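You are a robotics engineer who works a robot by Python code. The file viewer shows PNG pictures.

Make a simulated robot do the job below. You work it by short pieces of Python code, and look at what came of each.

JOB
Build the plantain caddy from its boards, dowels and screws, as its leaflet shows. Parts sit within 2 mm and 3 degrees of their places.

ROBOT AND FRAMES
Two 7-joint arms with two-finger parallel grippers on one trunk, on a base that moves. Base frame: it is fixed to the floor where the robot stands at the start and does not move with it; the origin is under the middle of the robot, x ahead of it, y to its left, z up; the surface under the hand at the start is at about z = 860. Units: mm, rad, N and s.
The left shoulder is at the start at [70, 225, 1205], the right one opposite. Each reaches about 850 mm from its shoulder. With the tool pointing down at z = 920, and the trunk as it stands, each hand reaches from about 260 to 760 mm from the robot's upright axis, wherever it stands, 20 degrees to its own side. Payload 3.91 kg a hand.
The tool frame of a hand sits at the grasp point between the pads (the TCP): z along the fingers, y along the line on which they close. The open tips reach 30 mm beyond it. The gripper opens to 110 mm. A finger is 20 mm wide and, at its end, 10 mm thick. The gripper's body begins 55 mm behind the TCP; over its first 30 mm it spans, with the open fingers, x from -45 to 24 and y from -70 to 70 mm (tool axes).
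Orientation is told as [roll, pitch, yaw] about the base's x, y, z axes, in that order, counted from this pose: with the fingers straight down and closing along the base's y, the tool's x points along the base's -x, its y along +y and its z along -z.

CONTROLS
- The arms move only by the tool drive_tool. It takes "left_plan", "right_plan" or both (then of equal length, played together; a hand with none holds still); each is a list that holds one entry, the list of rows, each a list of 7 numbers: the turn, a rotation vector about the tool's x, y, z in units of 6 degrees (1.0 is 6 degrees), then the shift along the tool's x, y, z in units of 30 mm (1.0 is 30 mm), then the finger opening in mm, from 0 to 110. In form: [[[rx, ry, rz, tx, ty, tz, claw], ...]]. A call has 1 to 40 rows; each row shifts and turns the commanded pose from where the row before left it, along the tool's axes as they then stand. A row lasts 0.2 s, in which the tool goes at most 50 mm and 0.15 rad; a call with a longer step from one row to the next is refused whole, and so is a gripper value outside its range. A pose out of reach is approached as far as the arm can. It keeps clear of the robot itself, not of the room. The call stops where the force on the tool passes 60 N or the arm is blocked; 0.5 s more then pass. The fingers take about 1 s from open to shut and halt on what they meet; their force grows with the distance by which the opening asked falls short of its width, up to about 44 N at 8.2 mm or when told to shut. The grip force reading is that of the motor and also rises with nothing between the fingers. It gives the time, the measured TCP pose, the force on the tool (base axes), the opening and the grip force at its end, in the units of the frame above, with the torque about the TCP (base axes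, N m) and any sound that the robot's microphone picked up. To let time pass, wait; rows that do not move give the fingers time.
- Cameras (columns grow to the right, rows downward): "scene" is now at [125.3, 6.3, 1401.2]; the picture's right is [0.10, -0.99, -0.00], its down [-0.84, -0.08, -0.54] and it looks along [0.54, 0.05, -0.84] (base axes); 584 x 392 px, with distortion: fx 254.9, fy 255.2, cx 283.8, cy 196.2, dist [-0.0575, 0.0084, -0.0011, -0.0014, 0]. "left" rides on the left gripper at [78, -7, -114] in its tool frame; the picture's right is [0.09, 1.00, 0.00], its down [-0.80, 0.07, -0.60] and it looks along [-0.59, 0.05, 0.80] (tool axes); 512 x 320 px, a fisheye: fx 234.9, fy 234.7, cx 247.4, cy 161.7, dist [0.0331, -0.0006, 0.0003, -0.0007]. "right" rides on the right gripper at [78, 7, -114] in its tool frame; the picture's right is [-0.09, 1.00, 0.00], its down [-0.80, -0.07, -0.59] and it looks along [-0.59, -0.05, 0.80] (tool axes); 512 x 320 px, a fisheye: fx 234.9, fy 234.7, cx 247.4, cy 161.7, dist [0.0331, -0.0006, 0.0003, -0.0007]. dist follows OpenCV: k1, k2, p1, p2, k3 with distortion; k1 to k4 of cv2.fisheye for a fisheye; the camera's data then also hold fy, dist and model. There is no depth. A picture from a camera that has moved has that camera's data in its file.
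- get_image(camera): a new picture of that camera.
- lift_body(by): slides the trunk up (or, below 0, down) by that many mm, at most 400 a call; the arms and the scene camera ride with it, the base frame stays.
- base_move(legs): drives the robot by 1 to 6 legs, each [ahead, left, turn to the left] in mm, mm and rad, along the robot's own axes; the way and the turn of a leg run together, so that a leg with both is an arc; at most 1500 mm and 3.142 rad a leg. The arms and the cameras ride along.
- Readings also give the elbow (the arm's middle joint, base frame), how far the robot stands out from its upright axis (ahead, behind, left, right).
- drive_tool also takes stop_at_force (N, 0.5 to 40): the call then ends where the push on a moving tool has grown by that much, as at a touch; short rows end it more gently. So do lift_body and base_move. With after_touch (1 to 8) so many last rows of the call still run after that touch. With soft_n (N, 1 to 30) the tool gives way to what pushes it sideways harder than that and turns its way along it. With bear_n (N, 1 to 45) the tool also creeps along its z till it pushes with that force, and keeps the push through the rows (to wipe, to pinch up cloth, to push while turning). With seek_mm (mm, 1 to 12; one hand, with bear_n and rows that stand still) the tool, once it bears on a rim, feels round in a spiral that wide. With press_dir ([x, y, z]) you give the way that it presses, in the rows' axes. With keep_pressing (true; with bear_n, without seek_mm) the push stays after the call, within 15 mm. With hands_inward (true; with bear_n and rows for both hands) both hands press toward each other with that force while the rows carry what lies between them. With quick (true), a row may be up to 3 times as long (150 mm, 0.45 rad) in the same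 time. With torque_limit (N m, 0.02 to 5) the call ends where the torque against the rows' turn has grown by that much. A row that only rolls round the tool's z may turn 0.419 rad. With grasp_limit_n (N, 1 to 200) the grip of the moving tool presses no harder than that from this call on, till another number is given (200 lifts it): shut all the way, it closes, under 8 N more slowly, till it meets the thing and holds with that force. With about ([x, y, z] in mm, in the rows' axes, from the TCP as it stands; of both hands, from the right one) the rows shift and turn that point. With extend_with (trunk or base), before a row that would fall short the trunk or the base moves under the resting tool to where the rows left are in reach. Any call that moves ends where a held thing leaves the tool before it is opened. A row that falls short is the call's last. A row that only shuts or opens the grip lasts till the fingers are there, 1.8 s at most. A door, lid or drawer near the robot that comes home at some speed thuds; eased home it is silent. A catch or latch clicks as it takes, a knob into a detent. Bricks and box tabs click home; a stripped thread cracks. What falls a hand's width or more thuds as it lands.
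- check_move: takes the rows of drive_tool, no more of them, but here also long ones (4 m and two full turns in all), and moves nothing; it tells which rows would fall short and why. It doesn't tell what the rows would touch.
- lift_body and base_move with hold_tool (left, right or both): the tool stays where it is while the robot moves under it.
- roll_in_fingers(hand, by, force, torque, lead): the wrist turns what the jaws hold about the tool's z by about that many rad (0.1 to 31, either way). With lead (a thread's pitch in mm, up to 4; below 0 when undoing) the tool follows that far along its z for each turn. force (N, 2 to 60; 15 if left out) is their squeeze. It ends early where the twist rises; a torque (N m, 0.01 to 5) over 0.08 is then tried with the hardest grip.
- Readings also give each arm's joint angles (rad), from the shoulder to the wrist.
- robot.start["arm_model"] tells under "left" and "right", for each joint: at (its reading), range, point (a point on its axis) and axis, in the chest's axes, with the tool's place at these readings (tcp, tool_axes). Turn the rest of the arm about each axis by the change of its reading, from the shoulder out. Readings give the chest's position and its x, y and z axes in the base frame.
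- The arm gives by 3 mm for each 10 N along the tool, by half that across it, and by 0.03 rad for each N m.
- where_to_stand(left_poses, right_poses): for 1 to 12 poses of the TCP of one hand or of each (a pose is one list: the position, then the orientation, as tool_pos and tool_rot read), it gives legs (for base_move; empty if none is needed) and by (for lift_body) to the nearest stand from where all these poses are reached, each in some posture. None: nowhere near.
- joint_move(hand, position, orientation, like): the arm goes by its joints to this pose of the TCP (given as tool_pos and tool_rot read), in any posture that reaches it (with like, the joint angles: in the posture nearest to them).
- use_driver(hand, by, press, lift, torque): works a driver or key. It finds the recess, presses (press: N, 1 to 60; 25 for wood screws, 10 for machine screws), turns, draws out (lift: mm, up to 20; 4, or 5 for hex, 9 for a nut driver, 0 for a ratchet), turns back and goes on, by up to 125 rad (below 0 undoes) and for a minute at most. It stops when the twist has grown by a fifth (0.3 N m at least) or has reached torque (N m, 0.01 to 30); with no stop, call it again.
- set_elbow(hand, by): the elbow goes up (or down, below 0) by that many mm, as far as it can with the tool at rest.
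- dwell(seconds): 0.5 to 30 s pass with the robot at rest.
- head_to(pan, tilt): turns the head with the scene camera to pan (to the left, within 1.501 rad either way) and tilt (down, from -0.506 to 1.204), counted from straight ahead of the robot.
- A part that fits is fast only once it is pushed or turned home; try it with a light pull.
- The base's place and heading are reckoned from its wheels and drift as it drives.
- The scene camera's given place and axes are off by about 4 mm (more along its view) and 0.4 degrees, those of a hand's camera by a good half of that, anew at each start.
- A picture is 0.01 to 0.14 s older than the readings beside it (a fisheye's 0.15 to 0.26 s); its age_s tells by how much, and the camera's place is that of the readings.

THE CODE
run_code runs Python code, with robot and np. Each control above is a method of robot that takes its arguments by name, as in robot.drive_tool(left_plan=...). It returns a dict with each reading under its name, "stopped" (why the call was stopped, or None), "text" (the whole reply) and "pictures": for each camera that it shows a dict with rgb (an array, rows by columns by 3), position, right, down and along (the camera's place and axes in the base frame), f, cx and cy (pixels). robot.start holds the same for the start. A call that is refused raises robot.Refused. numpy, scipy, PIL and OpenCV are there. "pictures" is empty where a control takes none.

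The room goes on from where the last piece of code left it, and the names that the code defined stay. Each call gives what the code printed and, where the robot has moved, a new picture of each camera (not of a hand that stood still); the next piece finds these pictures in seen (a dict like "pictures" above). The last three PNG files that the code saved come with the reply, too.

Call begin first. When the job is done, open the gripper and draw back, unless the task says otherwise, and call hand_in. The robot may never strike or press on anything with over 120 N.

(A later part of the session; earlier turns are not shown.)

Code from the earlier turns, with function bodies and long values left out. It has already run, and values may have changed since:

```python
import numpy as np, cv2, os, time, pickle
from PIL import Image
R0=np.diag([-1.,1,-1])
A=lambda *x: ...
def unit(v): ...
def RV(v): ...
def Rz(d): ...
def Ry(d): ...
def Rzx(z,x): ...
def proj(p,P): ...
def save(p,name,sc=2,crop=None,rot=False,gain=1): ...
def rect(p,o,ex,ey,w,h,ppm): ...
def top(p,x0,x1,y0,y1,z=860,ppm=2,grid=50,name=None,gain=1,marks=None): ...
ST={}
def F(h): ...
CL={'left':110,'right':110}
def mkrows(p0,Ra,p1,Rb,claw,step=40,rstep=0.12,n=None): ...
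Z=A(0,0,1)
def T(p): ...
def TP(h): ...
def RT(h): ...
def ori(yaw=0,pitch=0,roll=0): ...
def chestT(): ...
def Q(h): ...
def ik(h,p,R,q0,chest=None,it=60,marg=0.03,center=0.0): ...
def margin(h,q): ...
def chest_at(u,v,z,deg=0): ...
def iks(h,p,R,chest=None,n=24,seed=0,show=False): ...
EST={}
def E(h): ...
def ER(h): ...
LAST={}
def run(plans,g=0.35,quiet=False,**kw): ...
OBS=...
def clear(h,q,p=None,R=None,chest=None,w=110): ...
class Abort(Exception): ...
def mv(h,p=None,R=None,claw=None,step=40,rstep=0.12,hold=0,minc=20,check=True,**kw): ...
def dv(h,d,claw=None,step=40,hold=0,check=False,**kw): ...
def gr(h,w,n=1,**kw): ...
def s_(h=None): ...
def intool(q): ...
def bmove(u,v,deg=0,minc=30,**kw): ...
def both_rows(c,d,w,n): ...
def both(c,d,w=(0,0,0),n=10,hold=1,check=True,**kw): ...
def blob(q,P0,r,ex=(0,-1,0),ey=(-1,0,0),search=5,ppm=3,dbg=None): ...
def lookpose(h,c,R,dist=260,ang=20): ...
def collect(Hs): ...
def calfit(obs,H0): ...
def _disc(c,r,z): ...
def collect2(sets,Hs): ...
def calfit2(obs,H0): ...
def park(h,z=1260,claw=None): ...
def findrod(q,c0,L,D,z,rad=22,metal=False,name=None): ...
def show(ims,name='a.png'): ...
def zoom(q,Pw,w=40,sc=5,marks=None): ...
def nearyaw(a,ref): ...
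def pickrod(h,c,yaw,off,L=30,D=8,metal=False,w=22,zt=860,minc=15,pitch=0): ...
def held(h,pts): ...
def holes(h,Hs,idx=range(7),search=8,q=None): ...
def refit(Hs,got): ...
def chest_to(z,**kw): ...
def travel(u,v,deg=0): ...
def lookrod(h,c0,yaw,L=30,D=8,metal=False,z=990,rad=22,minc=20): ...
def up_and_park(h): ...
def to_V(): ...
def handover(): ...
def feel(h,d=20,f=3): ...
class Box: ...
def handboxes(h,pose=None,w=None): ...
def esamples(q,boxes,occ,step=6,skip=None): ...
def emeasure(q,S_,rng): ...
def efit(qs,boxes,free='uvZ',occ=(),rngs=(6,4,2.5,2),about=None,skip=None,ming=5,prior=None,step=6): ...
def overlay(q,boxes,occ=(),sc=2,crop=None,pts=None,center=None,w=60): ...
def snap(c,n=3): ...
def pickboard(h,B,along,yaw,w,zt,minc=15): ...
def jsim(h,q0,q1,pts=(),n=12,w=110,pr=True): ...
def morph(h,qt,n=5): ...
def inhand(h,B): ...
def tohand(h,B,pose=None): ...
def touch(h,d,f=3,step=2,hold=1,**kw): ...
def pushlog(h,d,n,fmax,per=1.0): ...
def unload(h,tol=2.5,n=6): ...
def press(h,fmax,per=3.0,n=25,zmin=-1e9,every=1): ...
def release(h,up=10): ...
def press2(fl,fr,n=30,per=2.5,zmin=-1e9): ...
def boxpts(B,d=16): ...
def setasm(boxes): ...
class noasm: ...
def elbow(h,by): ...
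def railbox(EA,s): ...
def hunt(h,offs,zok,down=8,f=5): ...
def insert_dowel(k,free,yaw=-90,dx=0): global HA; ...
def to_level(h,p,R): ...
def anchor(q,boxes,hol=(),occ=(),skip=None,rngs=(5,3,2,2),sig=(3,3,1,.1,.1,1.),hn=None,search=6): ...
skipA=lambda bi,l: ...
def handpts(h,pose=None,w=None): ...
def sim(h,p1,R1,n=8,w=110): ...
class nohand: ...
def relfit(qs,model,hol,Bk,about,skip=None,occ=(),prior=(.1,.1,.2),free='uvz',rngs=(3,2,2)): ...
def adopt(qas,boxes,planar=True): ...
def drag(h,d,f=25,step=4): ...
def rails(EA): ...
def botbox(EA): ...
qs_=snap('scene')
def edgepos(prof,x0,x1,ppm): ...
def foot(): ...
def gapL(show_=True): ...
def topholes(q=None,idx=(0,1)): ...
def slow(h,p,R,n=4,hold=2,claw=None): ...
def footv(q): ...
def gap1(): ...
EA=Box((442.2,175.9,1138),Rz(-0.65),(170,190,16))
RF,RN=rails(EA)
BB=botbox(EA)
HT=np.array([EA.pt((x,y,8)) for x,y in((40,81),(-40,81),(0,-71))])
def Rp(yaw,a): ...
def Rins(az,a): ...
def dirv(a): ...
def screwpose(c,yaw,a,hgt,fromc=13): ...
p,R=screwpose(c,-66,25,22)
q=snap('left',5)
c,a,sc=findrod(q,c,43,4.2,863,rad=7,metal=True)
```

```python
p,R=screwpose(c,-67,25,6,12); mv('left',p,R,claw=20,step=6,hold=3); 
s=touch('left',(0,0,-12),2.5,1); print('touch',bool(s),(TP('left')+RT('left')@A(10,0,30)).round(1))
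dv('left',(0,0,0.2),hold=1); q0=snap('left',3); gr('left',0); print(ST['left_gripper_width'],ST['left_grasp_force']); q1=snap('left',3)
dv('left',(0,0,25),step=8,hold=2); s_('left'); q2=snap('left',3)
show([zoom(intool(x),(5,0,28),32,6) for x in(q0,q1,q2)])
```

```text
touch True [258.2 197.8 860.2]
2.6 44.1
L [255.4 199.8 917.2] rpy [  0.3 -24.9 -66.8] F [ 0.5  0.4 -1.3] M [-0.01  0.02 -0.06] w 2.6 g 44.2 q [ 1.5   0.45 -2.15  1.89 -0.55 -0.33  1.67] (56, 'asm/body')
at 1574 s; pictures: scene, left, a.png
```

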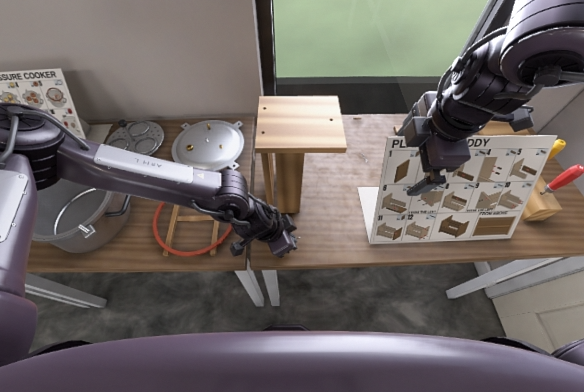

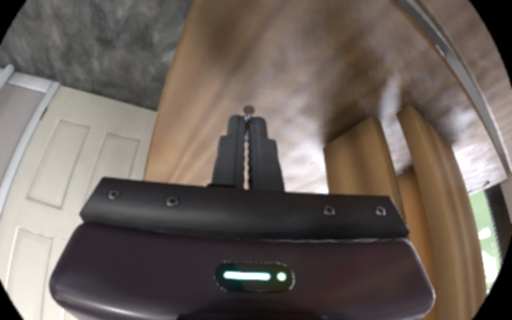

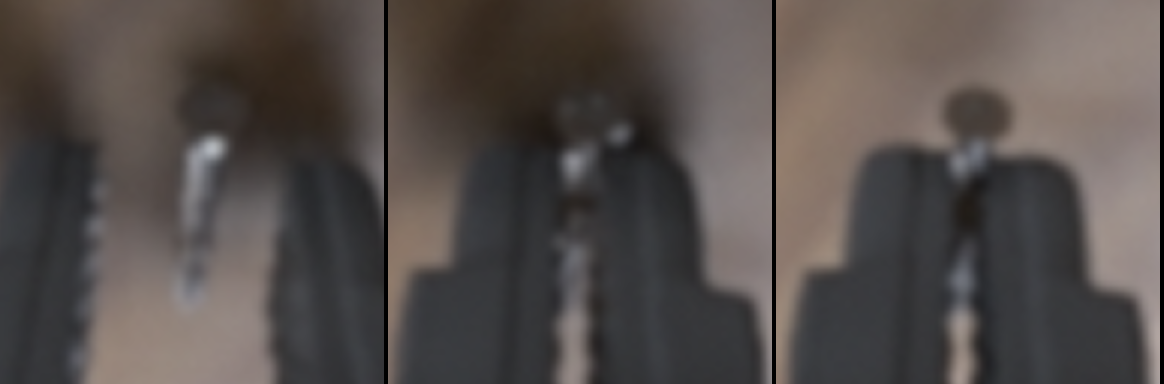

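```python
mv('left',(240,270,1050),ori(-70)); mv('left',(255,340,1230),ori(-150)); mv('left',(340,340,1250),Rins(-70,55)); 
RI=Rins(-70,28); ST_=A(-22.3,0,43.5); SH_=A(16.6,0,22.9)
mv('left',HT[0]+A(-20,25,45)-RI@ST_,RI,hold=3); s_('left')
q=snap('left',4); hs=[blob(q,HT[k],3.0,search=12) for k in(0,1,2)]; print([((h[0]-HT[k]).round(2)[:2],round(h[1],2),round(h[2],2)) for k,h in enumerate(hs)])
Image.fromarray(overlay(q,[EA],sc=2.5,pts=HT)).save('a.png')
```

```text
L [ 453.9  308.3 1231.5] rpy [  0.1  62.2 110.3] F [-1.2  0.5 -0.1] M [-0.01 -0.01  0.  ] w 2.6 g 43.7 q [ 1.98  0.94 -2.1   1.71 -0.22  0.53 -1.61] (65, 'asm/fing')
[(array([-11.43,  -8.09]), np.float64(0.49), 1), (array([-0.86, -0.99]), np.float64(0.6), np.float64(0.02)), (array([-0.85,  0.16]), np.float64(0.39), np.float64(0.02))]
at 1584 s; pictures: scene, left, a.png
```

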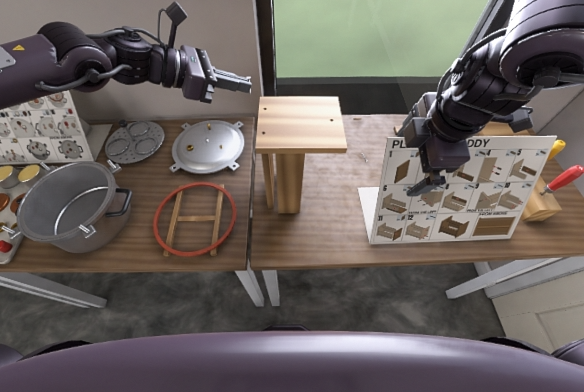

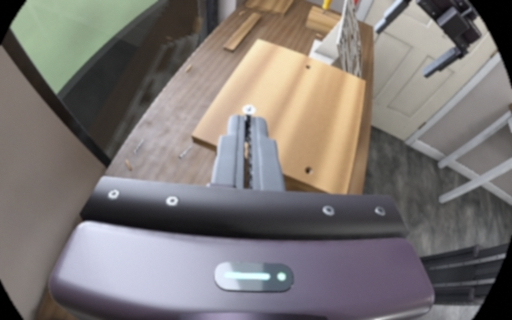

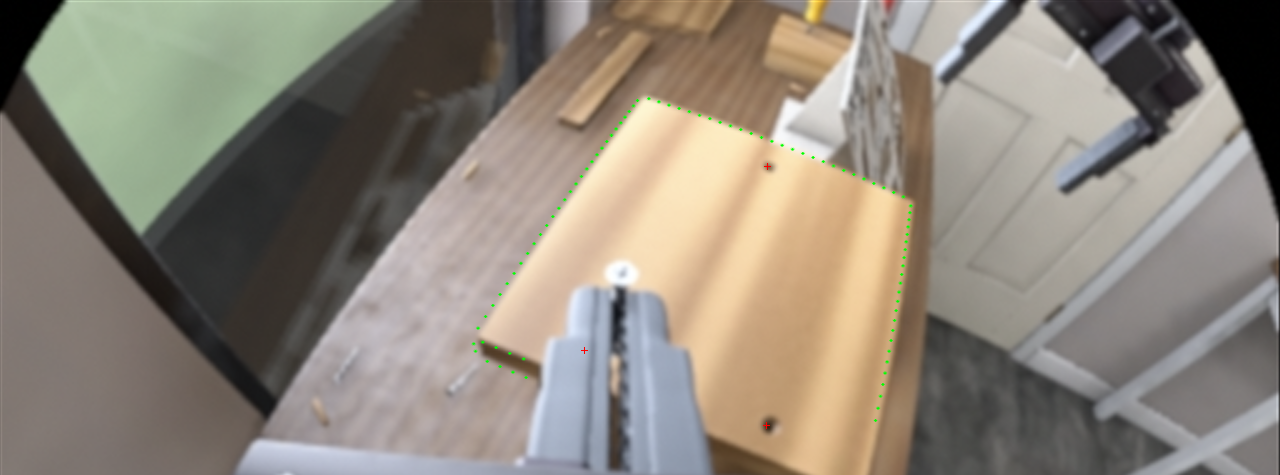

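```python
def ptool(h,l): return E(h)+ER(h)@A(l)
mv('left',HT[0]+A(0,0,10)+RI[:,1]*-20-RI@ST_,RI,step=15,hold=4,minc=8); s_('left')
q=snap('left',4); X,con,ro=blob(q,HT[0],3.0,search=5); print((X-HT[0]).round(2),con,ro); imL=zoom(q,X,40,5,[X])
RS=Rz(30)@Ry(-40)@R0; pS=lookpose('right',HT[0]+A(0,0,20),RS,dist=235,ang=24); print(pS.round(1))
mv('right',(290,60,1260),ori(60),claw=110); mv('right',pS+A(-40,-30,20),RS); mv('right',pS,RS,step=15,hold=3); s_('right')
qr=snap('right',4); show([imL,zoom(qr,HT[0]+A(0,0,20),50,5,[ptool('left',ST_),ptool('left',SH_),HT[0]])])
```

```text
L [ 493.   288.3 1197.6] rpy [  0.1  62.2 110.4] F [ 1.1 -0.9 -0.7] M [-0.01 -0.01  0.03] w 2.6 g 44.1 q [ 1.85  0.79 -2.08  1.53 -0.15  0.54 -1.61] (31, 'asm/fing')
[-5.35 -4.14  0.  ] 0.17521498731497656 1
[ 418.9  211.3 1231.8]
R [ 419.9  211.6 1232.3] rpy [ -0.2 -39.9  30.3] F [-0.8  0.1 -0.2] M [-0.    0.02  0.02] w 109.9 g 0.0 q [ 2.21  0.45 -2.    1.87 -0.83 -0.05  2.51] (60, 'asm/fing')
at 1592 s; pictures: scene, right, left, a.png
```

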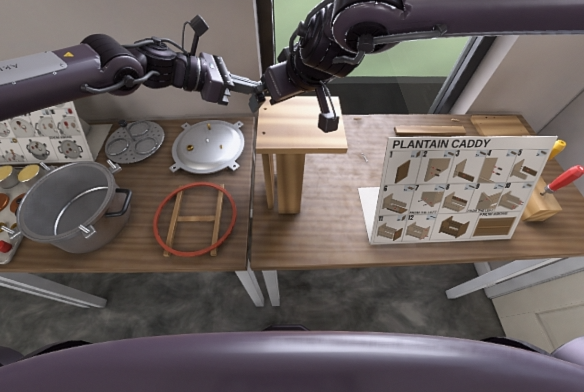

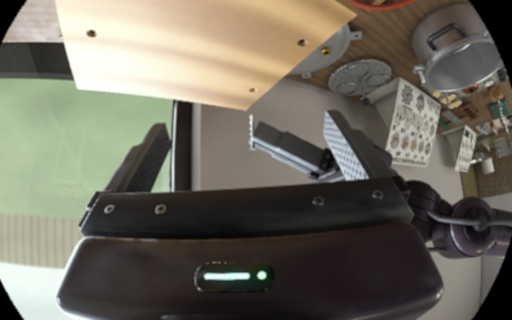

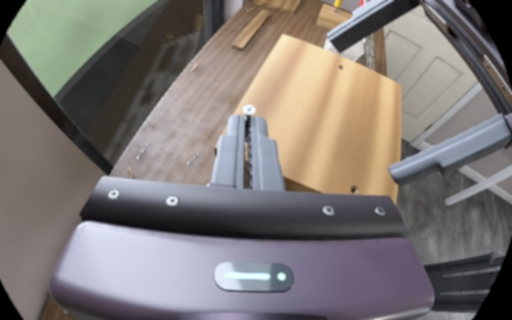

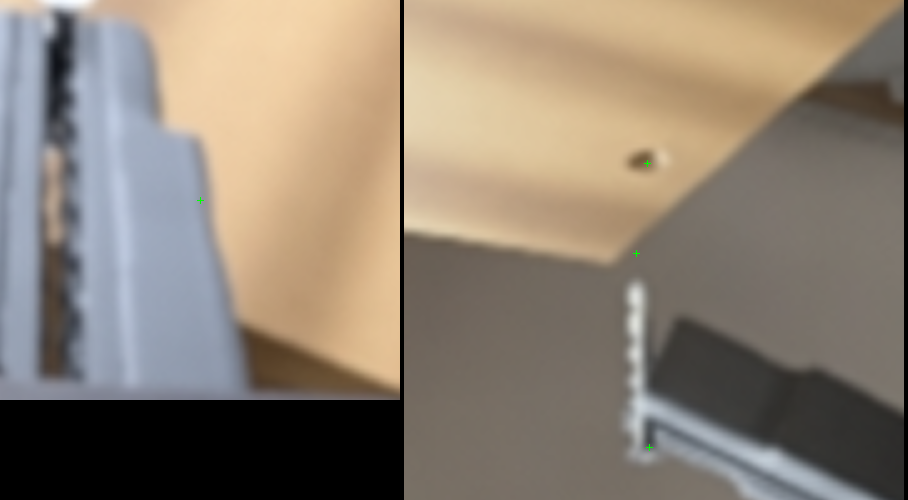

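```python
def unzoom(q,Pw,w,sc,px): return proj(q,Pw)[0]+(A(px)-w*sc)/sc
def screw_side(qr,h='left',tip=None,head=None,name=None):
    p,R=EST[h]; c=p+R@((tip+head)/2); dn=R@unit(tip-head); ex=np.cross(R[:,1],dn)
    im=rect(qr,c-ex*20-dn*35,ex,dn,40,70,8)
    for l in(tip,head):
        d=p+R@l-c; cv2.drawMarker(im,(int((20+d@ex)*8),int((35+d@dn)*8)),(0,255,0),cv2.MARKER_CROSS,9,1)
    LAST['ss']=(R.T@(c-p-ex*20-dn*35),R.T@ex/8,R.T@dn/8); return im
im1=screw_side(qr,'left',ST_,SH_); ss1=LAST['ss']
print('hole from right',(blob(qr,HT[0],3.0,search=5)[0]-HT[0]).round(2),(blob(qr,HT[1],3.0,search=5)[0]-HT[1]).round(2),(blob(qr,HT[2],3.0,search=5)[0]-HT[2]).round(2))
mv('left',HT[0]+A(0,0,10)+RI[:,1]*-38-RI@ST_,RI,step=15,hold=4,minc=8)
q=snap('left',4); X,con,ro=blob(q,HT[0],3.0,search=5); print((X-HT[0]).round(2),con,ro, 'tool-est',(q['tool'][0]-E('left')).round(2)); imL=zoom(q,X,40,5,[X])
qr=snap('right',4); im2=screw_side(qr,'left',ST_,SH_)
show([imL,im1,im2])
```

```text
hole from right [-0.35 -1.56  0.  ] [ 0.06 -1.2   0.  ] [-1.07  0.14  0.  ]
[-0.65 -0.01  0.  ] 0.673015897552922 0.004451390724250823 tool-est [ 0.45  0.21 -0.02]
at 1593 s; pictures: scene, left, a.png
```

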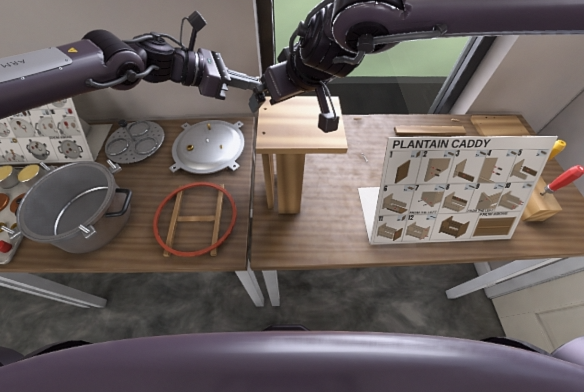

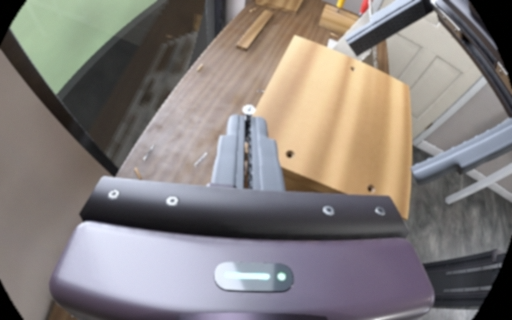

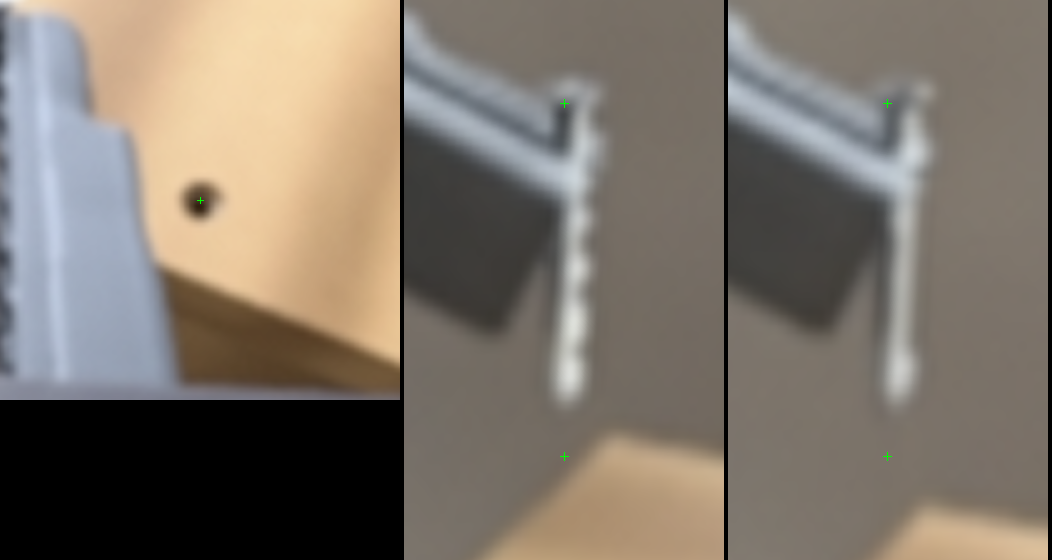

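```python
o,ex_,dn_=LAST['ss']; ST_=o+ex_*167+dn_*408; SH_=o+ex_*180+dn_*82; print(ST_,SH_,np.degrees(np.arctan2((ST_-SH_)[2],-(ST_-SH_)[0])))
RI=Rins(-70,26); Xh=X-(q['tool'][0]-E('left'))
mv('left',Xh+A(0,0,4)-RI@ST_,RI,step=8,hold=4,minc=3); s_('left')
qr=snap('right',4); q=snap('left',4)
Xr=blob(qr,HT[0],3.0,search=4)[0]
show([zoom(q,Xh,30,7,[Xh]),zoom(qr,HT[0]+A(0,0,12),30,8,[Xh,Xh+A(0,0,4)])[::-1,::-1],screw_side(qr,'left',ST_,SH_)])
```

```text
[-16.58  -0.    41.46] [20.19 -0.   23.83] 25.62044690098642
L [ 471.1  284.9 1182.7] rpy [ -0.5  63.8 109.4] F [0.5 0.4 0.2] M [0.01 0.02 0.01] w 2.6 g 43.7 q [ 1.84  0.84 -2.1   1.62 -0.1   0.49 -1.64] (16, 'asm/fing')
at 1595 s; pictures: scene, left, a.png
```

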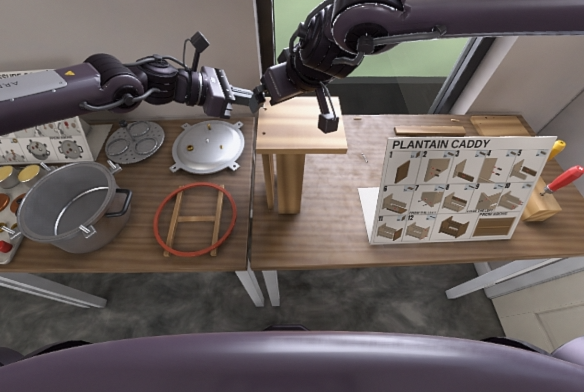

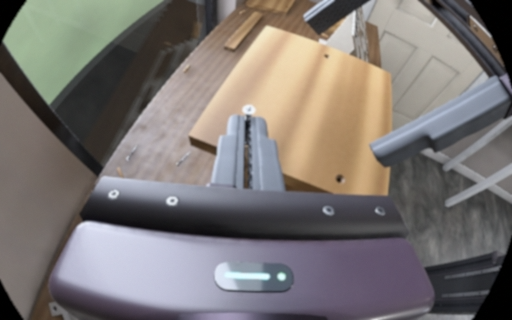

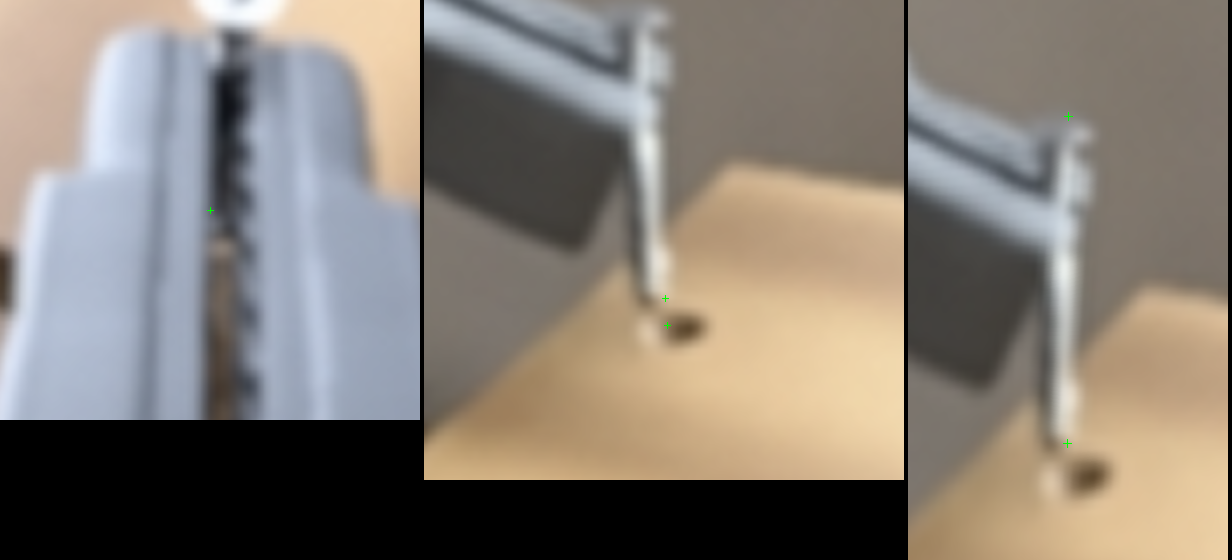

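```python
print('tip est',ptool('left',ST_).round(1),'meas',(TP('left')+RT('left')@ST_).round(1),'hole',Xh.round(1))
slow('left',E('left')+dirv(-70)*1.4,RI,n=2)
s=touch('left',(0,0,-14),2.5,0.7); print(s, (TP('left')+RT('left')@ST_).round(1)); s_('left')
qr=snap('right',4); show([zoom(qr,HT[0]+A(0,0,12),30,8,[Xh])[::-1,::-1],screw_side(qr,'left',ST_,SH_)])
```

```text
tip est [ 481.8  256.4 1149.8] meas [ 481.4  256.8 1149.5] hole [ 482.   256.2 1146. ]
stopped in row 11 (left hand): the force on the tool changed by as much as was asked; the commanded pose now lies on the row's line, as far along as the tool got [ 482.5  256.2 1145.5]
L [ 472.1  284.3 1178.6] rpy [ -0.3  63.9 110.1] F [-0.1 -0.6  0.2] M [-0.02 -0.03  0.01] w 2.6 g 43.6 q [ 1.83  0.84 -2.09  1.62 -0.09  0.47 -1.64] (13, 'asm/fing')
at 1599 s; pictures: scene, left, a.png
```

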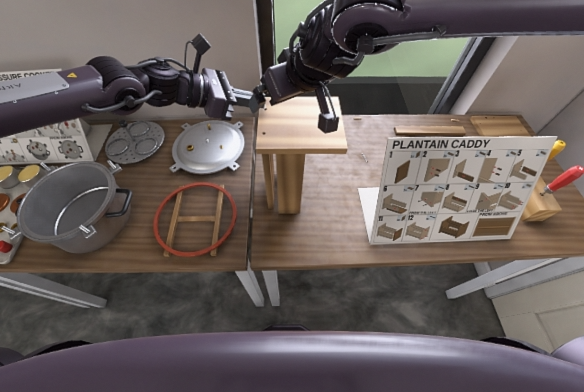

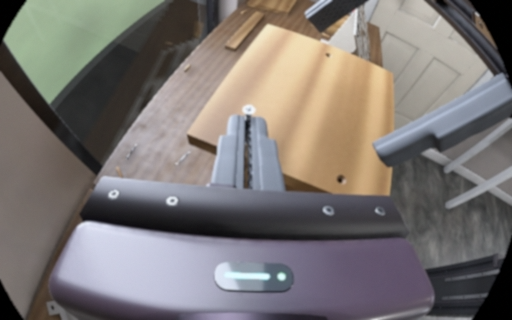

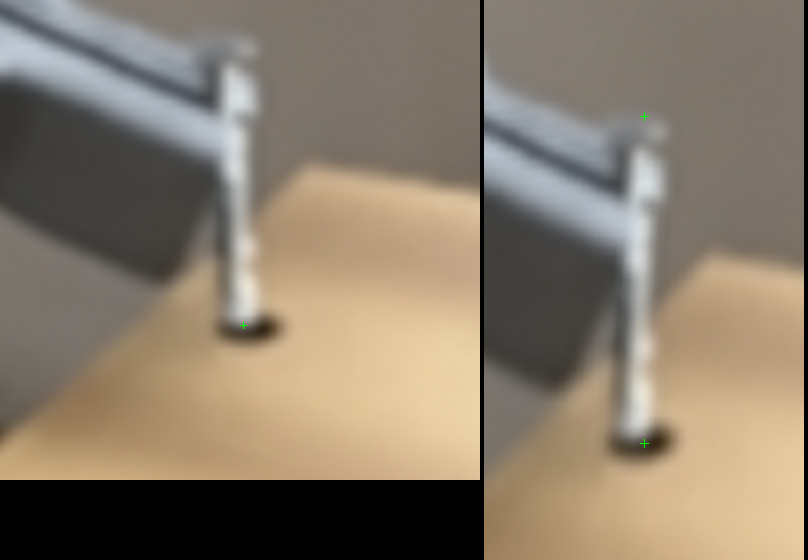

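```python
def creep(h,n,fmax=5,dz=1.0,tip=None,k=0.12):
    for i in range(n):
        f=T(F(h)); d=A(np.clip(f[0]*k,-.5,.5)*(abs(f[0])>1.2),np.clip(f[1]*k,-.5,.5)*(abs(f[1])>1.2),-dz)
        r=run({h:mkrows(E(h),ER(h),E(h)+d,ER(h),CL[h],n=1)+[[0,0,0,0,0,0,CL[h]]]*3},g=0); f=T(F(h))
        print('%.1f'%((TP(h)+(0 if tip is None else RT(h)@tip))[2]),f.round(1),end='; ')
        if f[2]>fmax: break
    print()
slow('left',E('left')+dirv(-70)*0.8,RI,n=2); creep('left',9,4,tip=ST_)
qr=snap('right',4); show([zoom(qr,HT[0]+A(0,0,12),30,8,[Xh])[::-1,::-1],screw_side(qr,'left',ST_,SH_)])
```

```text
1145.4 [ 0.5 -0.1  0.5]; 1143.9 [ 0.7 -0.2  0.1]; 1143.2 [-0.8 -0.8  1.2]; 1142.8 [-0.6 -1.7  2.1]; 1140.2 [-0.6  0.4  0. ]; 1139.8 [-0.9  0.4 -0.2]; 1139.6 [-1.2  0.1  0.8]; 1138.0 [ 0.5 -0.7  0.1]; 1137.9 [ 0.5 -1.2  0.3];
at 1608 s; pictures: scene, left, a.png
```

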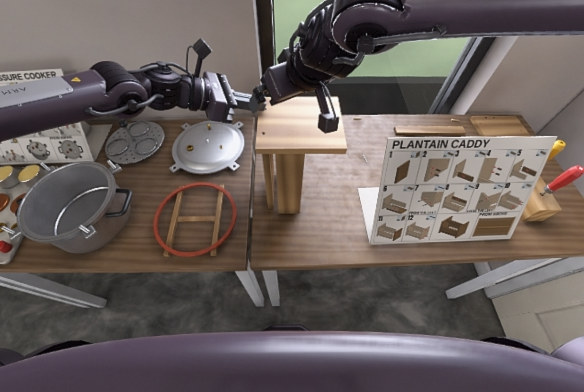

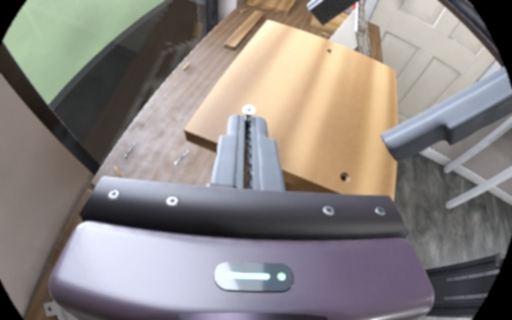

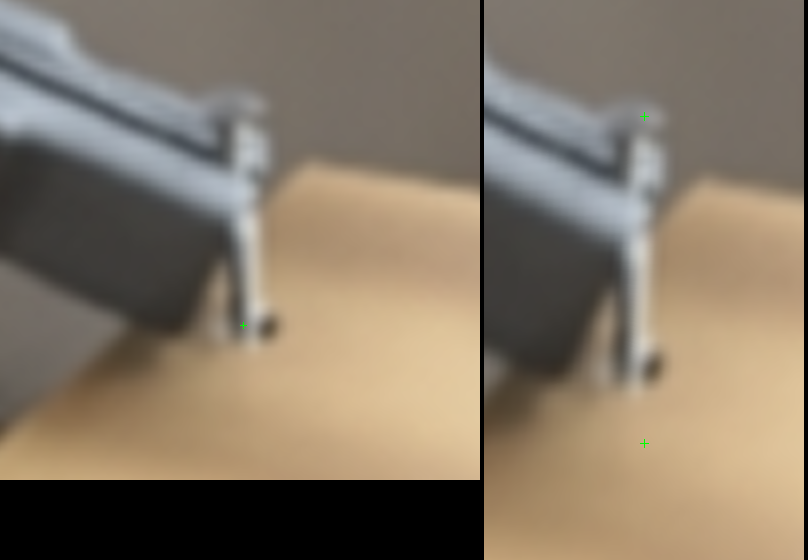

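```python
gr('left',8,2); gr('left',22,3); dv('left',-dirv(-70)*25+A(0,0,12),step=6,hold=3)
qr=snap('right',4); q=snap('left',4)
show([zoom(qr,HT[0]+A(0,0,12),30,8,[Xh,Xh+A(0,0,24)])[::-1,::-1],zoom(q,HT[0]+A(0,0,12),30,8,[Xh,Xh+A(0,0,24)])])
```

```text
at 1612 s; pictures: scene, left, a.png
```

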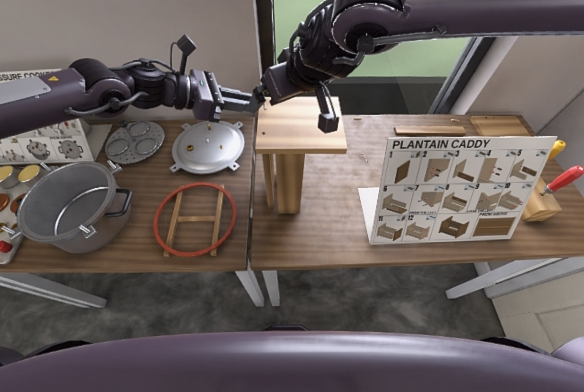

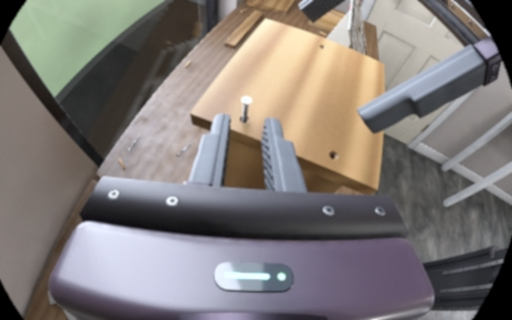

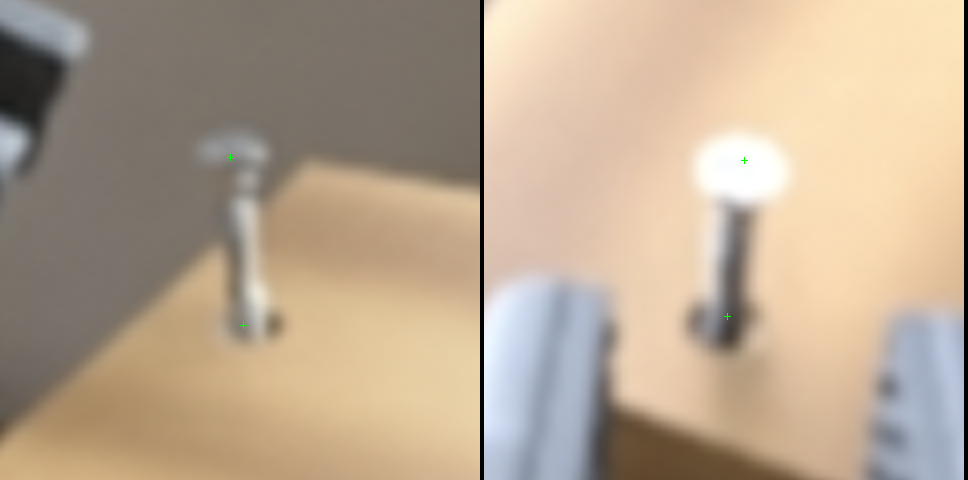

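```python
SCR=[Box(HT[0]+A(0,0,13),np.eye(3),(9,9,26))]; setasm([EA,RF,RN,BB]+SCR)
mv('right',E('right')+A(-60,-60,30),None); mv('right',(290,20,1270),ori(60)); park('right',1260)
dv('left',(0,40,40),claw=40); 
for b in[(-72,140,1340),(-72,60,1340),(-72,200,1340)]:
    ch=chest_at(*b); p,R=screwpose((640,172),-90,25,0,12)
    print(b,[(round(x[0],2),x[1].round(1).tolist(),clear('left',x[1],chest=ch,w=30)) for x in iks('left',p,R,ch,n=8)[:3]])
q=snap('left',3); top(q,560,810,60,330,z=863,ppm=3,name='a.png'); s_()
```

```text
(-72, 140, 1340) []
(-72, 60, 1340) []
(-72, 200, 1340) []
L [ 464.   344.9 1221.3] rpy [  0.4  64.  110.4] F [-0.2 -0.1  0.1] M [-0.01  0.01  0.01] w 40.1 g 0.2 q [ 1.94  0.99 -2.1   1.65 -0.2   0.61 -1.67] (69, 'asm/fing')
R [ 286.7  -20.3 1260.6] rpy [-15.    0.   90.1] F [ 0.2  1.1 -0.9] M [-0.01  0.    0.01] w 109.9 g 0.1 q [ 2.71  0.9  -2.25  2.19 -1.32  0.43  1.16] (127, 'leaf/fing')
at 1619 s; pictures: scene, right, left, a.png
```

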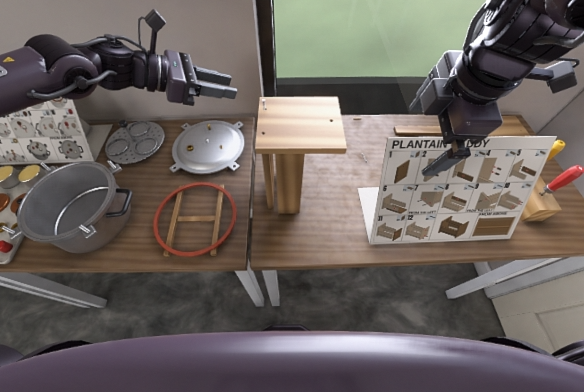

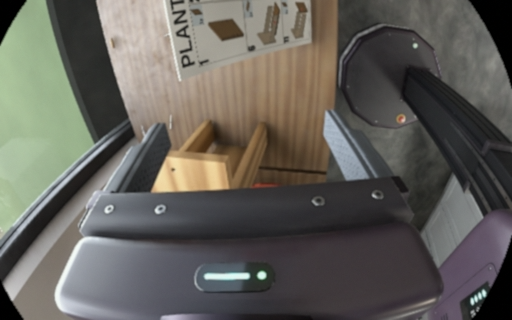

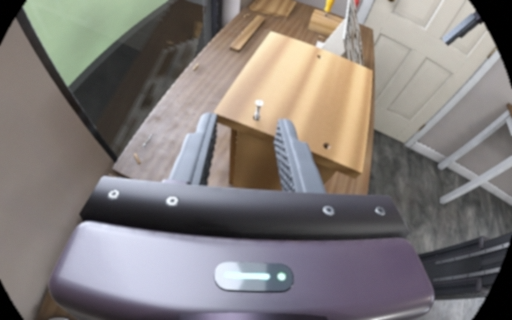

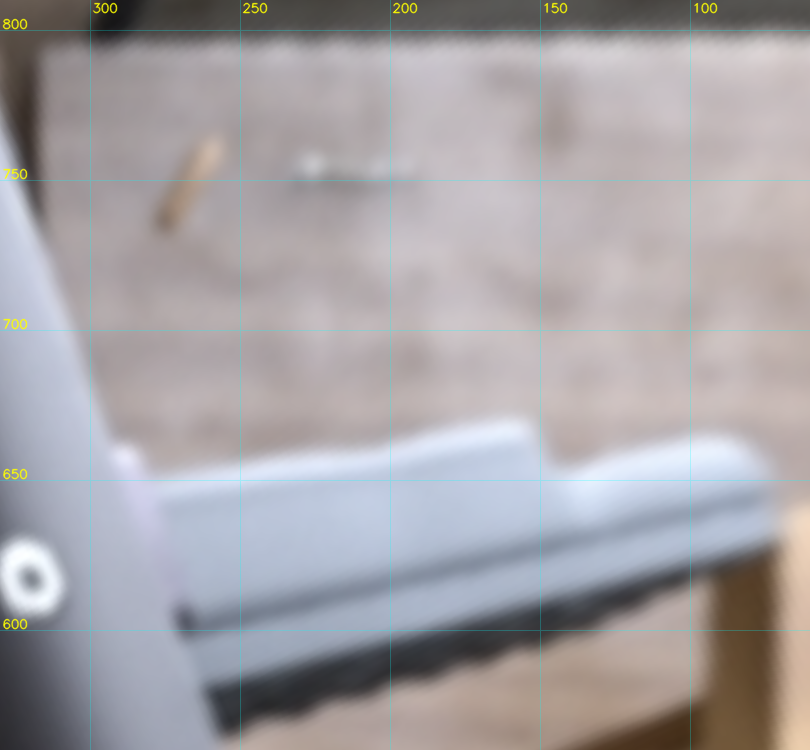

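```python
def best(h,p,R,ch,w=30,n=8):
    o=[(round(float(x[0]),2),clear(h,x[1],chest=ch,w=w),x[1].round(1).tolist()) for x in iks(h,p,R,ch,n=n)]
    o=[x for x in o if x[0]>0.08]; o.sort(key=lambda x:-min(x[1][0],x[0]*200)); return o[:1]
for b in[(-72,140,1220),(-72,60,1240),(-72,220,1220),(40,-70,1280),(90,-70,1340)]:
    ch=chest_at(*b)
    for a in(25,0):
        p,R=screwpose((640,172),-90,a,0,12); print(b,a,best('left',p,R,ch))
print()
for b in[(-72,-20,1300),(0,-100,1340),(60,-150,1380)]:
    ch=chest_at(*b)
    for a in(25,0):
        p,R=screwpose((575,-73),0,a,0,12); print(b,a,best('left',p,R,ch))
```

```text
(-72, 140, 1220) 25 []
(-72, 140, 1220) 0 []
(-72, 60, 1240) 25 []
(-72, 60, 1240) 0 []
(-72, 220, 1220) 25 []
(-72, 220, 1220) 0 []
(40, -70, 1280) 25 [(0.39, (-21, 'asm/fore'), [1.4, 0.6, -1.8, 0.9, -1.1, 0.5, 0.3])]
(40, -70, 1280) 0 [(0.26, (-2, 'asm/fore'), [1.5, 0.5, -1.9, 1.0, -1.2, 0.2, 0.5])]
(90, -70, 1340) 25 [(0.45, (-2, 'asm/fore'), [1.2, 0.7, -1.7, 1.0, -1.0, 0.3, 0.3])]
(90, -70, 1340) 0 [(0.32, (7, 'asm/fore'), [1.3, 0.6, -1.8, 1.1, -1.1, -0.0, 0.6])]

(-72, -20, 1300) 25 [(0.31, (-6, 'asm/fore'), [0.8, -0.1, -0.8, 0.9, -0.5, -1.2, 1.3])]
(-72, -20, 1300) 0 []
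(0, -100, 1340) 25 [(0.62, (-8, 'asm/fore'), [0.5, 0.2, -0.8, 1.3, -0.7, -1.2, 1.5])]
(0, -100, 1340) 0 [(0.25, (-10, 'asm/fore'), [0.7, -0.1, -0.3, 0.9, -0.8, -1.5, 1.1])]
(60, -150, 1380) 25 [(0.72, (-5, 'leaf/fore'), [0.2, 0.3, -0.7, 1.6, -0.2, -1.2, 1.0])]
(60, -150, 1380) 0 [(0.34, (3, 'leaf/fore'), [0.4, -0.1, -0.2, 1.2, -0.8, -1.5, 1.1])]
at 1619 s; pictures: none, as the robot has not moved
```

```python
for b in[(-65,260,1280,-40),(-65,300,1260,-50),(-65,330,1240,-60),(-65,330,1300,-60)]:
    ch=chest_at(*b)
    for nm,c_,yaw in(('s640',(640,172),-90),('s755',(755,210),-90)):
        p,R=screwpose(c_,yaw,25,0,12); print(b,nm,best('left',p,R,ch))
    print(b,'dowel',best('left',A(745,266,890),ori(-200),ch),best('left',A(745,266,890),ori(-20),ch))
print({k:(v.min(0).round(),v.max(0).round()) for k,v in OBS.items()})
```

```text
(-65, 260, 1280, -40) s640 [(0.53, (27, 'asm/fore'), [1.3, 1.0, -1.6, 1.1, -0.9, 0.3, 0.8])]
(-65, 260, 1280, -40) s755 [(0.09, (0, 'wall/body'), [1.1, 0.5, 0.7, 0.1, -0.0, -1.3, -1.6])]
(-65, 260, 1280, -40) dowel [(0.12, (0, 'wall/cam'), [1.1, 0.5, 0.1, 0.2, -0.4, -1.3, -2.9])] [(0.37, (-1, 'asm/fore'), [1.0, 0.4, 0.3, 0.4, -0.1, -1.4, -0.0])]
(-65, 300, 1260, -50) s640 [(0.54, (34, 'asm/fore'), [1.2, 1.2, -1.5, 1.2, -0.9, 0.3, 0.9])]
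(-65, 300, 1260, -50) s755 [(0.43, (0, 'wall/body'), [0.9, 0.6, 0.8, 0.5, -0.6, -1.4, -1.0])]
(-65, 300, 1260, -50) dowel [(0.29, (0, 'wall/cam'), [1.0, 0.7, 0.2, 0.3, -0.9, -1.4, -2.4])] [(0.45, (11, 'wall/body'), [0.8, 0.6, 0.5, 0.6, -0.6, -1.6, 0.4])]
(-65, 330, 1240, -60) s640 [(0.58, (35, 'asm/fore'), [1.1, 1.5, -1.5, 1.4, -0.9, 0.3, 1.0])]
(-65, 330, 1240, -60) s755 [(0.45, (0, 'wall/body'), [1.4, 1.1, -1.8, 0.5, -1.0, 0.7, 0.6])]
(-65, 330, 1240, -60) dowel [(0.29, (0, 'wall/cam'), [0.8, 0.8, 0.5, 0.4, -1.2, -1.5, -2.2])] [(0.31, (11, 'wall/body'), [0.6, 0.6, 0.8, 0.8, -0.6, -1.7, 0.3])]
(-65, 330, 1300, -60) s640 [(0.74, (33, 'asm/fore'), [1.0, 1.4, -1.5, 1.3, -0.7, 0.3, 1.0])]
(-65, 330, 1300, -60) s755 [(0.46, (0, 'wall/body'), [0.7, 0.7, 1.0, 0.5, -0.6, -1.4, -1.1])]
(-65, 330, 1300, -60) dowel [(0.3, (0, 'wall/cam'), [0.8, 0.8, 0.4, 0.3, -0.9, -1.3, -2.4])] [(0.53, (11, 'wall/body'), [0.6, 0.7, 0.6, 0.6, -0.6, -1.5, 0.4])]
{'leaf': (array([ 252., -454.,  860.]), array([ 440.,  -26., 1132.])), 'drv': (array([ 310., -595.,  925.]), array([ 505., -520., 1080.])), 'wall': (array([-300., -950.,  860.]), array([ 805.,  650., 1760.])), 'nb': (array([215., 351., 860.]), array([ 785., 1290., 1130.])), 'asm': (array([356.,  80., 860.]), array([ 528.,  272., 1172.]))}
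at 1619 s; pictures: none, as the robot has not moved
```

```python
mv('left',(400,400,1280),ori(-190)); park('left',1290); 
bmove(-72,300,0); bmove(-72,300,-50); s_()
mv('left',(560,400,1280),ori(-90)); chest_to(1280); s_()
mv('left',(600,390,1120),ori(-90),hold=3); s_('left')
q=snap('left',4); Image.fromarray(overlay(q,[EA,RF,RN,BB],sc=2.5,pts=HT)).save('a.png'); qs_=snap('scene'); save(qs_,'b.png',2)
```

```text
base [-71.94 296.01   0.18] None
base [-76.25 298.09 -49.55] None
L [ 384.9  123.6 1289.1] rpy [  15.1    0.2 -139.7] F [-0.4  0.8 -0.4] M [-0.02 -0.04  0.03] w 40.1 g 0.0 q [ 2.7   0.9  -2.17  2.13 -1.41  0.48  1.1 ] (107, 'asm/fing')
R [  34.3 -175.9 1259.4] rpy [-15.1   0.   40.7] F [ 0.6 -0.5 -0.1] M [ 0.01 -0.02 -0.02] w 109.9 g 0.0 q [ 2.7   0.9  -2.26  2.19 -1.31  0.43  1.16] (333, 'leaf/fing')
Traceback (most recent call last):
  File "code160", line 3, in <module>
    mv('left',(560,400,1280),ori(-90)); chest_to(1280); s_()
    ~~^^^^^^^^^^^^^^^^^^^^^^^^^^^^^^^^
Abort: reach: left hand would fall short: row 3, 4, 5, 6, 7, 8, 9 (row 3: joint 1, 5 at its end (1 is at the shoulder); short by 29.0 mm and 0.07 rad; another posture of the arm reaches the last pose; with extend_with the robot looks for a place from which the rows are in reach)
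at 1630 s; pictures: scene, right, left
```

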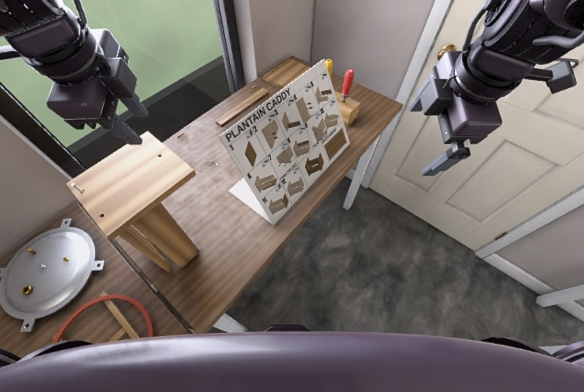

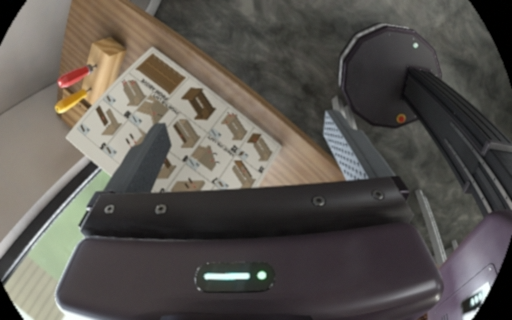

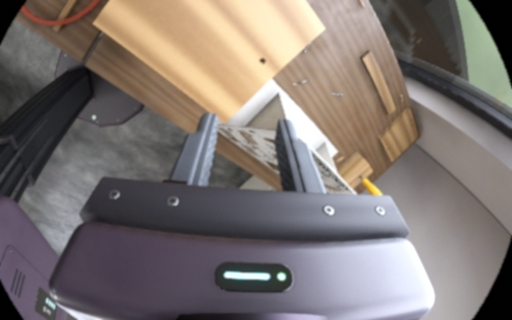

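```python
def tries(h,opts,**kw):
    for p,R in opts:
        try: mv(h,p,R,**kw); return True
        except Abort as e:
            print('  no',np.round(p),str(e)[:130])
            if str(e).startswith('stopped'): raise
    raise Abort('no option')
tries('left',[((540,330,1245),Ry(-a)@ori(-110)) for a in(20,35)])
tries('left',[((620,370,1150),Ry(-a)@ori(-90)) for a in(10,25)],hold=3); s_('left')
q=snap('left',4); Image.fromarray(overlay(q,[EA,RF,RN,BB],sc=2.5,pts=HT)).save('a.png')
```

```text
no [ 540  330 1245] reach: left hand would fall short: row 3, 4, 5, 6, 7 (row 3: joint 1, 5 at its end (1 is at the shoulder); short by 20.0 mm and 0.
  no [ 540  330 1245] reach: left hand would fall short: row 3, 4, 5, 6, 7 (row 3: joint 1, 5 at its end (1 is at the shoulder); short by 23.0 mm and 0.
Traceback (most recent call last):
  File "code161", line 8, in <module>
    tries('left',[((540,330,1245),Ry(-a)@ori(-110)) for a in(20,35)])
    ~~~~~^^^^^^^^^^^^^^^^^^^^^^^^^^^^^^^^^^^^^^^^^^^^^^^^^^^^^^^^^^^^
  File "code161", line 7, in tries
    raise Abort('no option')
Abort: no option
at 1630 s; pictures: scene
```

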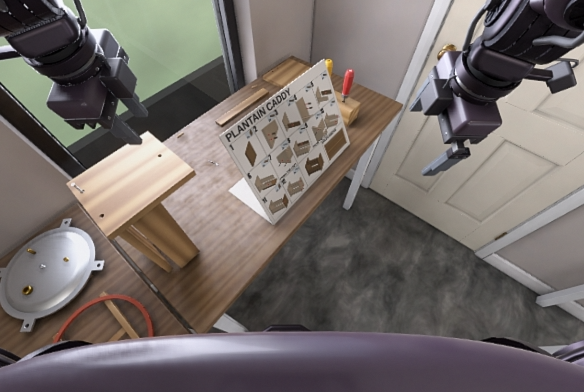

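```python
chest_to(1440); 
tries('left',[((420,200,1260),Ry(-a)@ori(-120)) for a in(0,10)])
tries('left',[((580,380,1235),Ry(-a)@ori(-90)) for a in(0,10,25)]); s_('left'); print(T(ST['left_elbow']).round())
chest_to(1300); s_('left')
tries('left',[((630,370,1080),Ry(-a)@ori(-90)) for a in(0,10,25)],hold=3); s_('left')
q=snap('left',4); Image.fromarray(overlay(q,[EA,RF,RN,BB],sc=2.5,pts=HT)).save('a.png')
```

```text
no [ 580  380 1235] reach: left hand would fall short: row 2, 3, 4, 5, 6, 7 (row 2: joint 3, 5 at its end (1 is at the shoulder); short by 24.0 mm and
  no [ 580  380 1235] reach: left hand would fall short: row 2, 3, 4, 5, 6, 7 (row 2: joint 3, 5 at its end (1 is at the shoulder); short by 24.0 mm and
  no [ 580  380 1235] reach: left hand would fall short: row 2, 3, 4, 5, 6, 7 (row 2: joint 3, 5 at its end (1 is at the shoulder); short by 24.0 mm and
Traceback (most recent call last):
  File "code162", line 3, in <module>
    tries('left',[((580,380,1235),Ry(-a)@ori(-90)) for a in(0,10,25)]); s_('left'); print(T(ST['left_elbow']).round())
    ~~~~~^^^^^^^^^^^^^^^^^^^^^^^^^^^^^^^^^^^^^^^^^^^^^^^^^^^^^^^^^^^^^
  File "code161", line 7, in tries
    raise Abort('no option')
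Abort: no option
at 1633 s; pictures: scene, right, left
```

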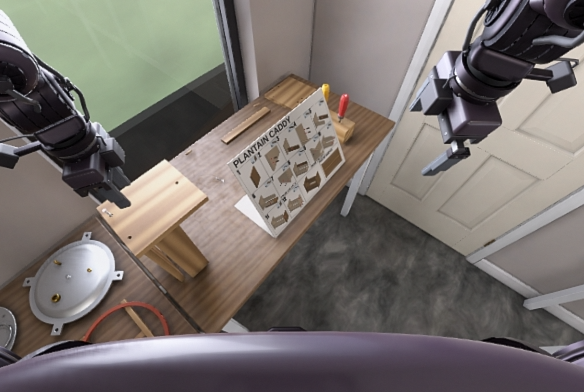

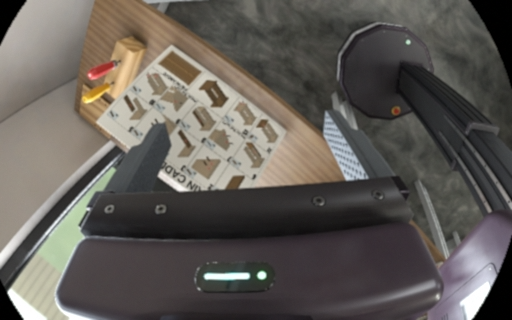

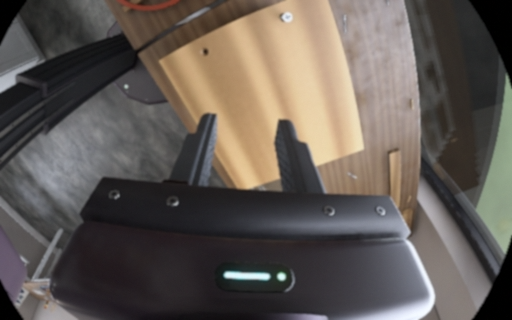

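```python
s_('left'); print('elbow',T(ST['left_elbow']).round(), chestT()[0].round())
def okmove(h,p,R):
    rows=mkrows(E(h),ER(h),A(p),R,CL[h],40,0.12)
    t=robot.check_move(**{h+'_plan':[rows[:40]]})['text']; return ('every row' in t),t
def lean(az,a): 
    """wrist leans toward azimuth az by a degrees"""
    d=dirv(az); return RV(np.cross(Z,d)*np.radians(a))
def freemv(h,p,yaw,mags=(0,15,30,45),azs=range(0,360,45),minc=25,**kw):
    for a in mags:
        c=[]
        for az in (azs if a else [0]):
            R=lean(az,a)@ori(yaw)
            if okmove(h,p,R)[0]:
                s=sim(h,A(p),R,w=CL[h]); q,e=ik(h,A(p),R,Q(h),center=0.3,it=40)
                if s[0]>=minc: c.append((margin(h,q),az,s))
        if c:
            m,az,s=max(c); print('freemv lean',a,'az',az,s,round(m,2)); return mv(h,p,lean(az,a)@ori(yaw),minc=minc,**kw)
    raise Abort('no slant')
freemv('left',(520,350,1245),-100); s_('left'); print('elbow',T(ST['left_elbow']).round())
```

```text
L [ 421.4  202.  1257.7] rpy [   0.    -0.2 -120.1] F [-0.3 -0.  -0.2] M [-0.02 -0.   -0.02] w 40.1 g 0.1 q [ 2.53  1.12 -2.4   2.13 -1.43  0.35  1.21] (83, 'asm/fing')
elbow [ 406.  492. 1551.] [ -66.  297. 1439.]
Traceback (most recent call last):
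  File "code163", line 19, in <module>
    freemv('left',(520,350,1245),-100); s_('left'); print('elbow',T(ST['left_elbow']).round())
    ~~~~~~^^^^^^^^^^^^^^^^^^^^^^^^^^^^
  File "code163", line 18, in freemv
    raise Abort('no slant')
Abort: no slant
at 1633 s; pictures: scene
```

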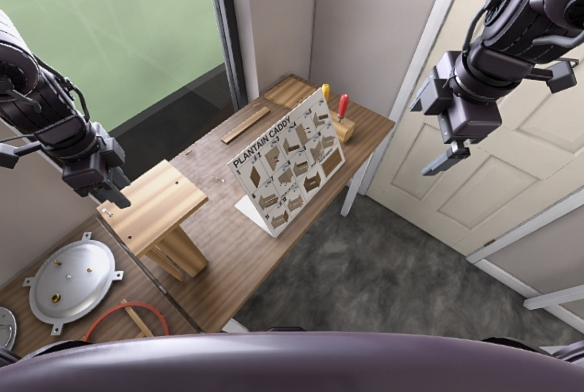

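```python
mv('left',E('left')+A(0,0,-5),lean(90,30)@ori(-110)); s_('left'); elbow('left',-80); s_('left')
print(okmove('left',(520,350,1245),lean(90,30)@ori(-100))[1][:300])
for o in iks('left',(520,350,1245),lean(90,20)@ori(-100),n=12): print(round(o[0],2),o[1],o[2].round())
```

```text
L [ 421.7  200.2 1254.6] rpy [  11.1  -28.  -112.9] F [-0.1 -0.2 -1.1] M [-0.01 -0.02  0.  ] w 40.1 g 0.0 q [ 2.43  1.77 -2.17  2.31 -1.34  0.11  1.13] (72, 'asm/fing')
elbow [ 362.  593. 1373.] [ 2.76  1.84 -2.43  2.3  -1.45  0.08  1.12] left hand out of reach, approached as far as the arm can: ro
L [ 421.8  199.6 1254.4] rpy [  11.1  -28.  -112.9] F [-0.5 -0.5  0.2] M [-0.05  0.03 -0.03] w 40.1 g 0.2 q [ 2.76  1.84 -2.43  2.3  -1.45  0.08  1.12] (72, 'asm/fing')
every row is in reach
0.45 [ 0.66  2.12 -0.85  2.02 -0.96  0.51  0.94] [ 297.  624. 1560.]
0.06 [ 0.1   2.51 -0.82  2.07 -0.18  0.65  1.25] [ 285.  525. 1672.]
at 1636 s; pictures: scene, left
```

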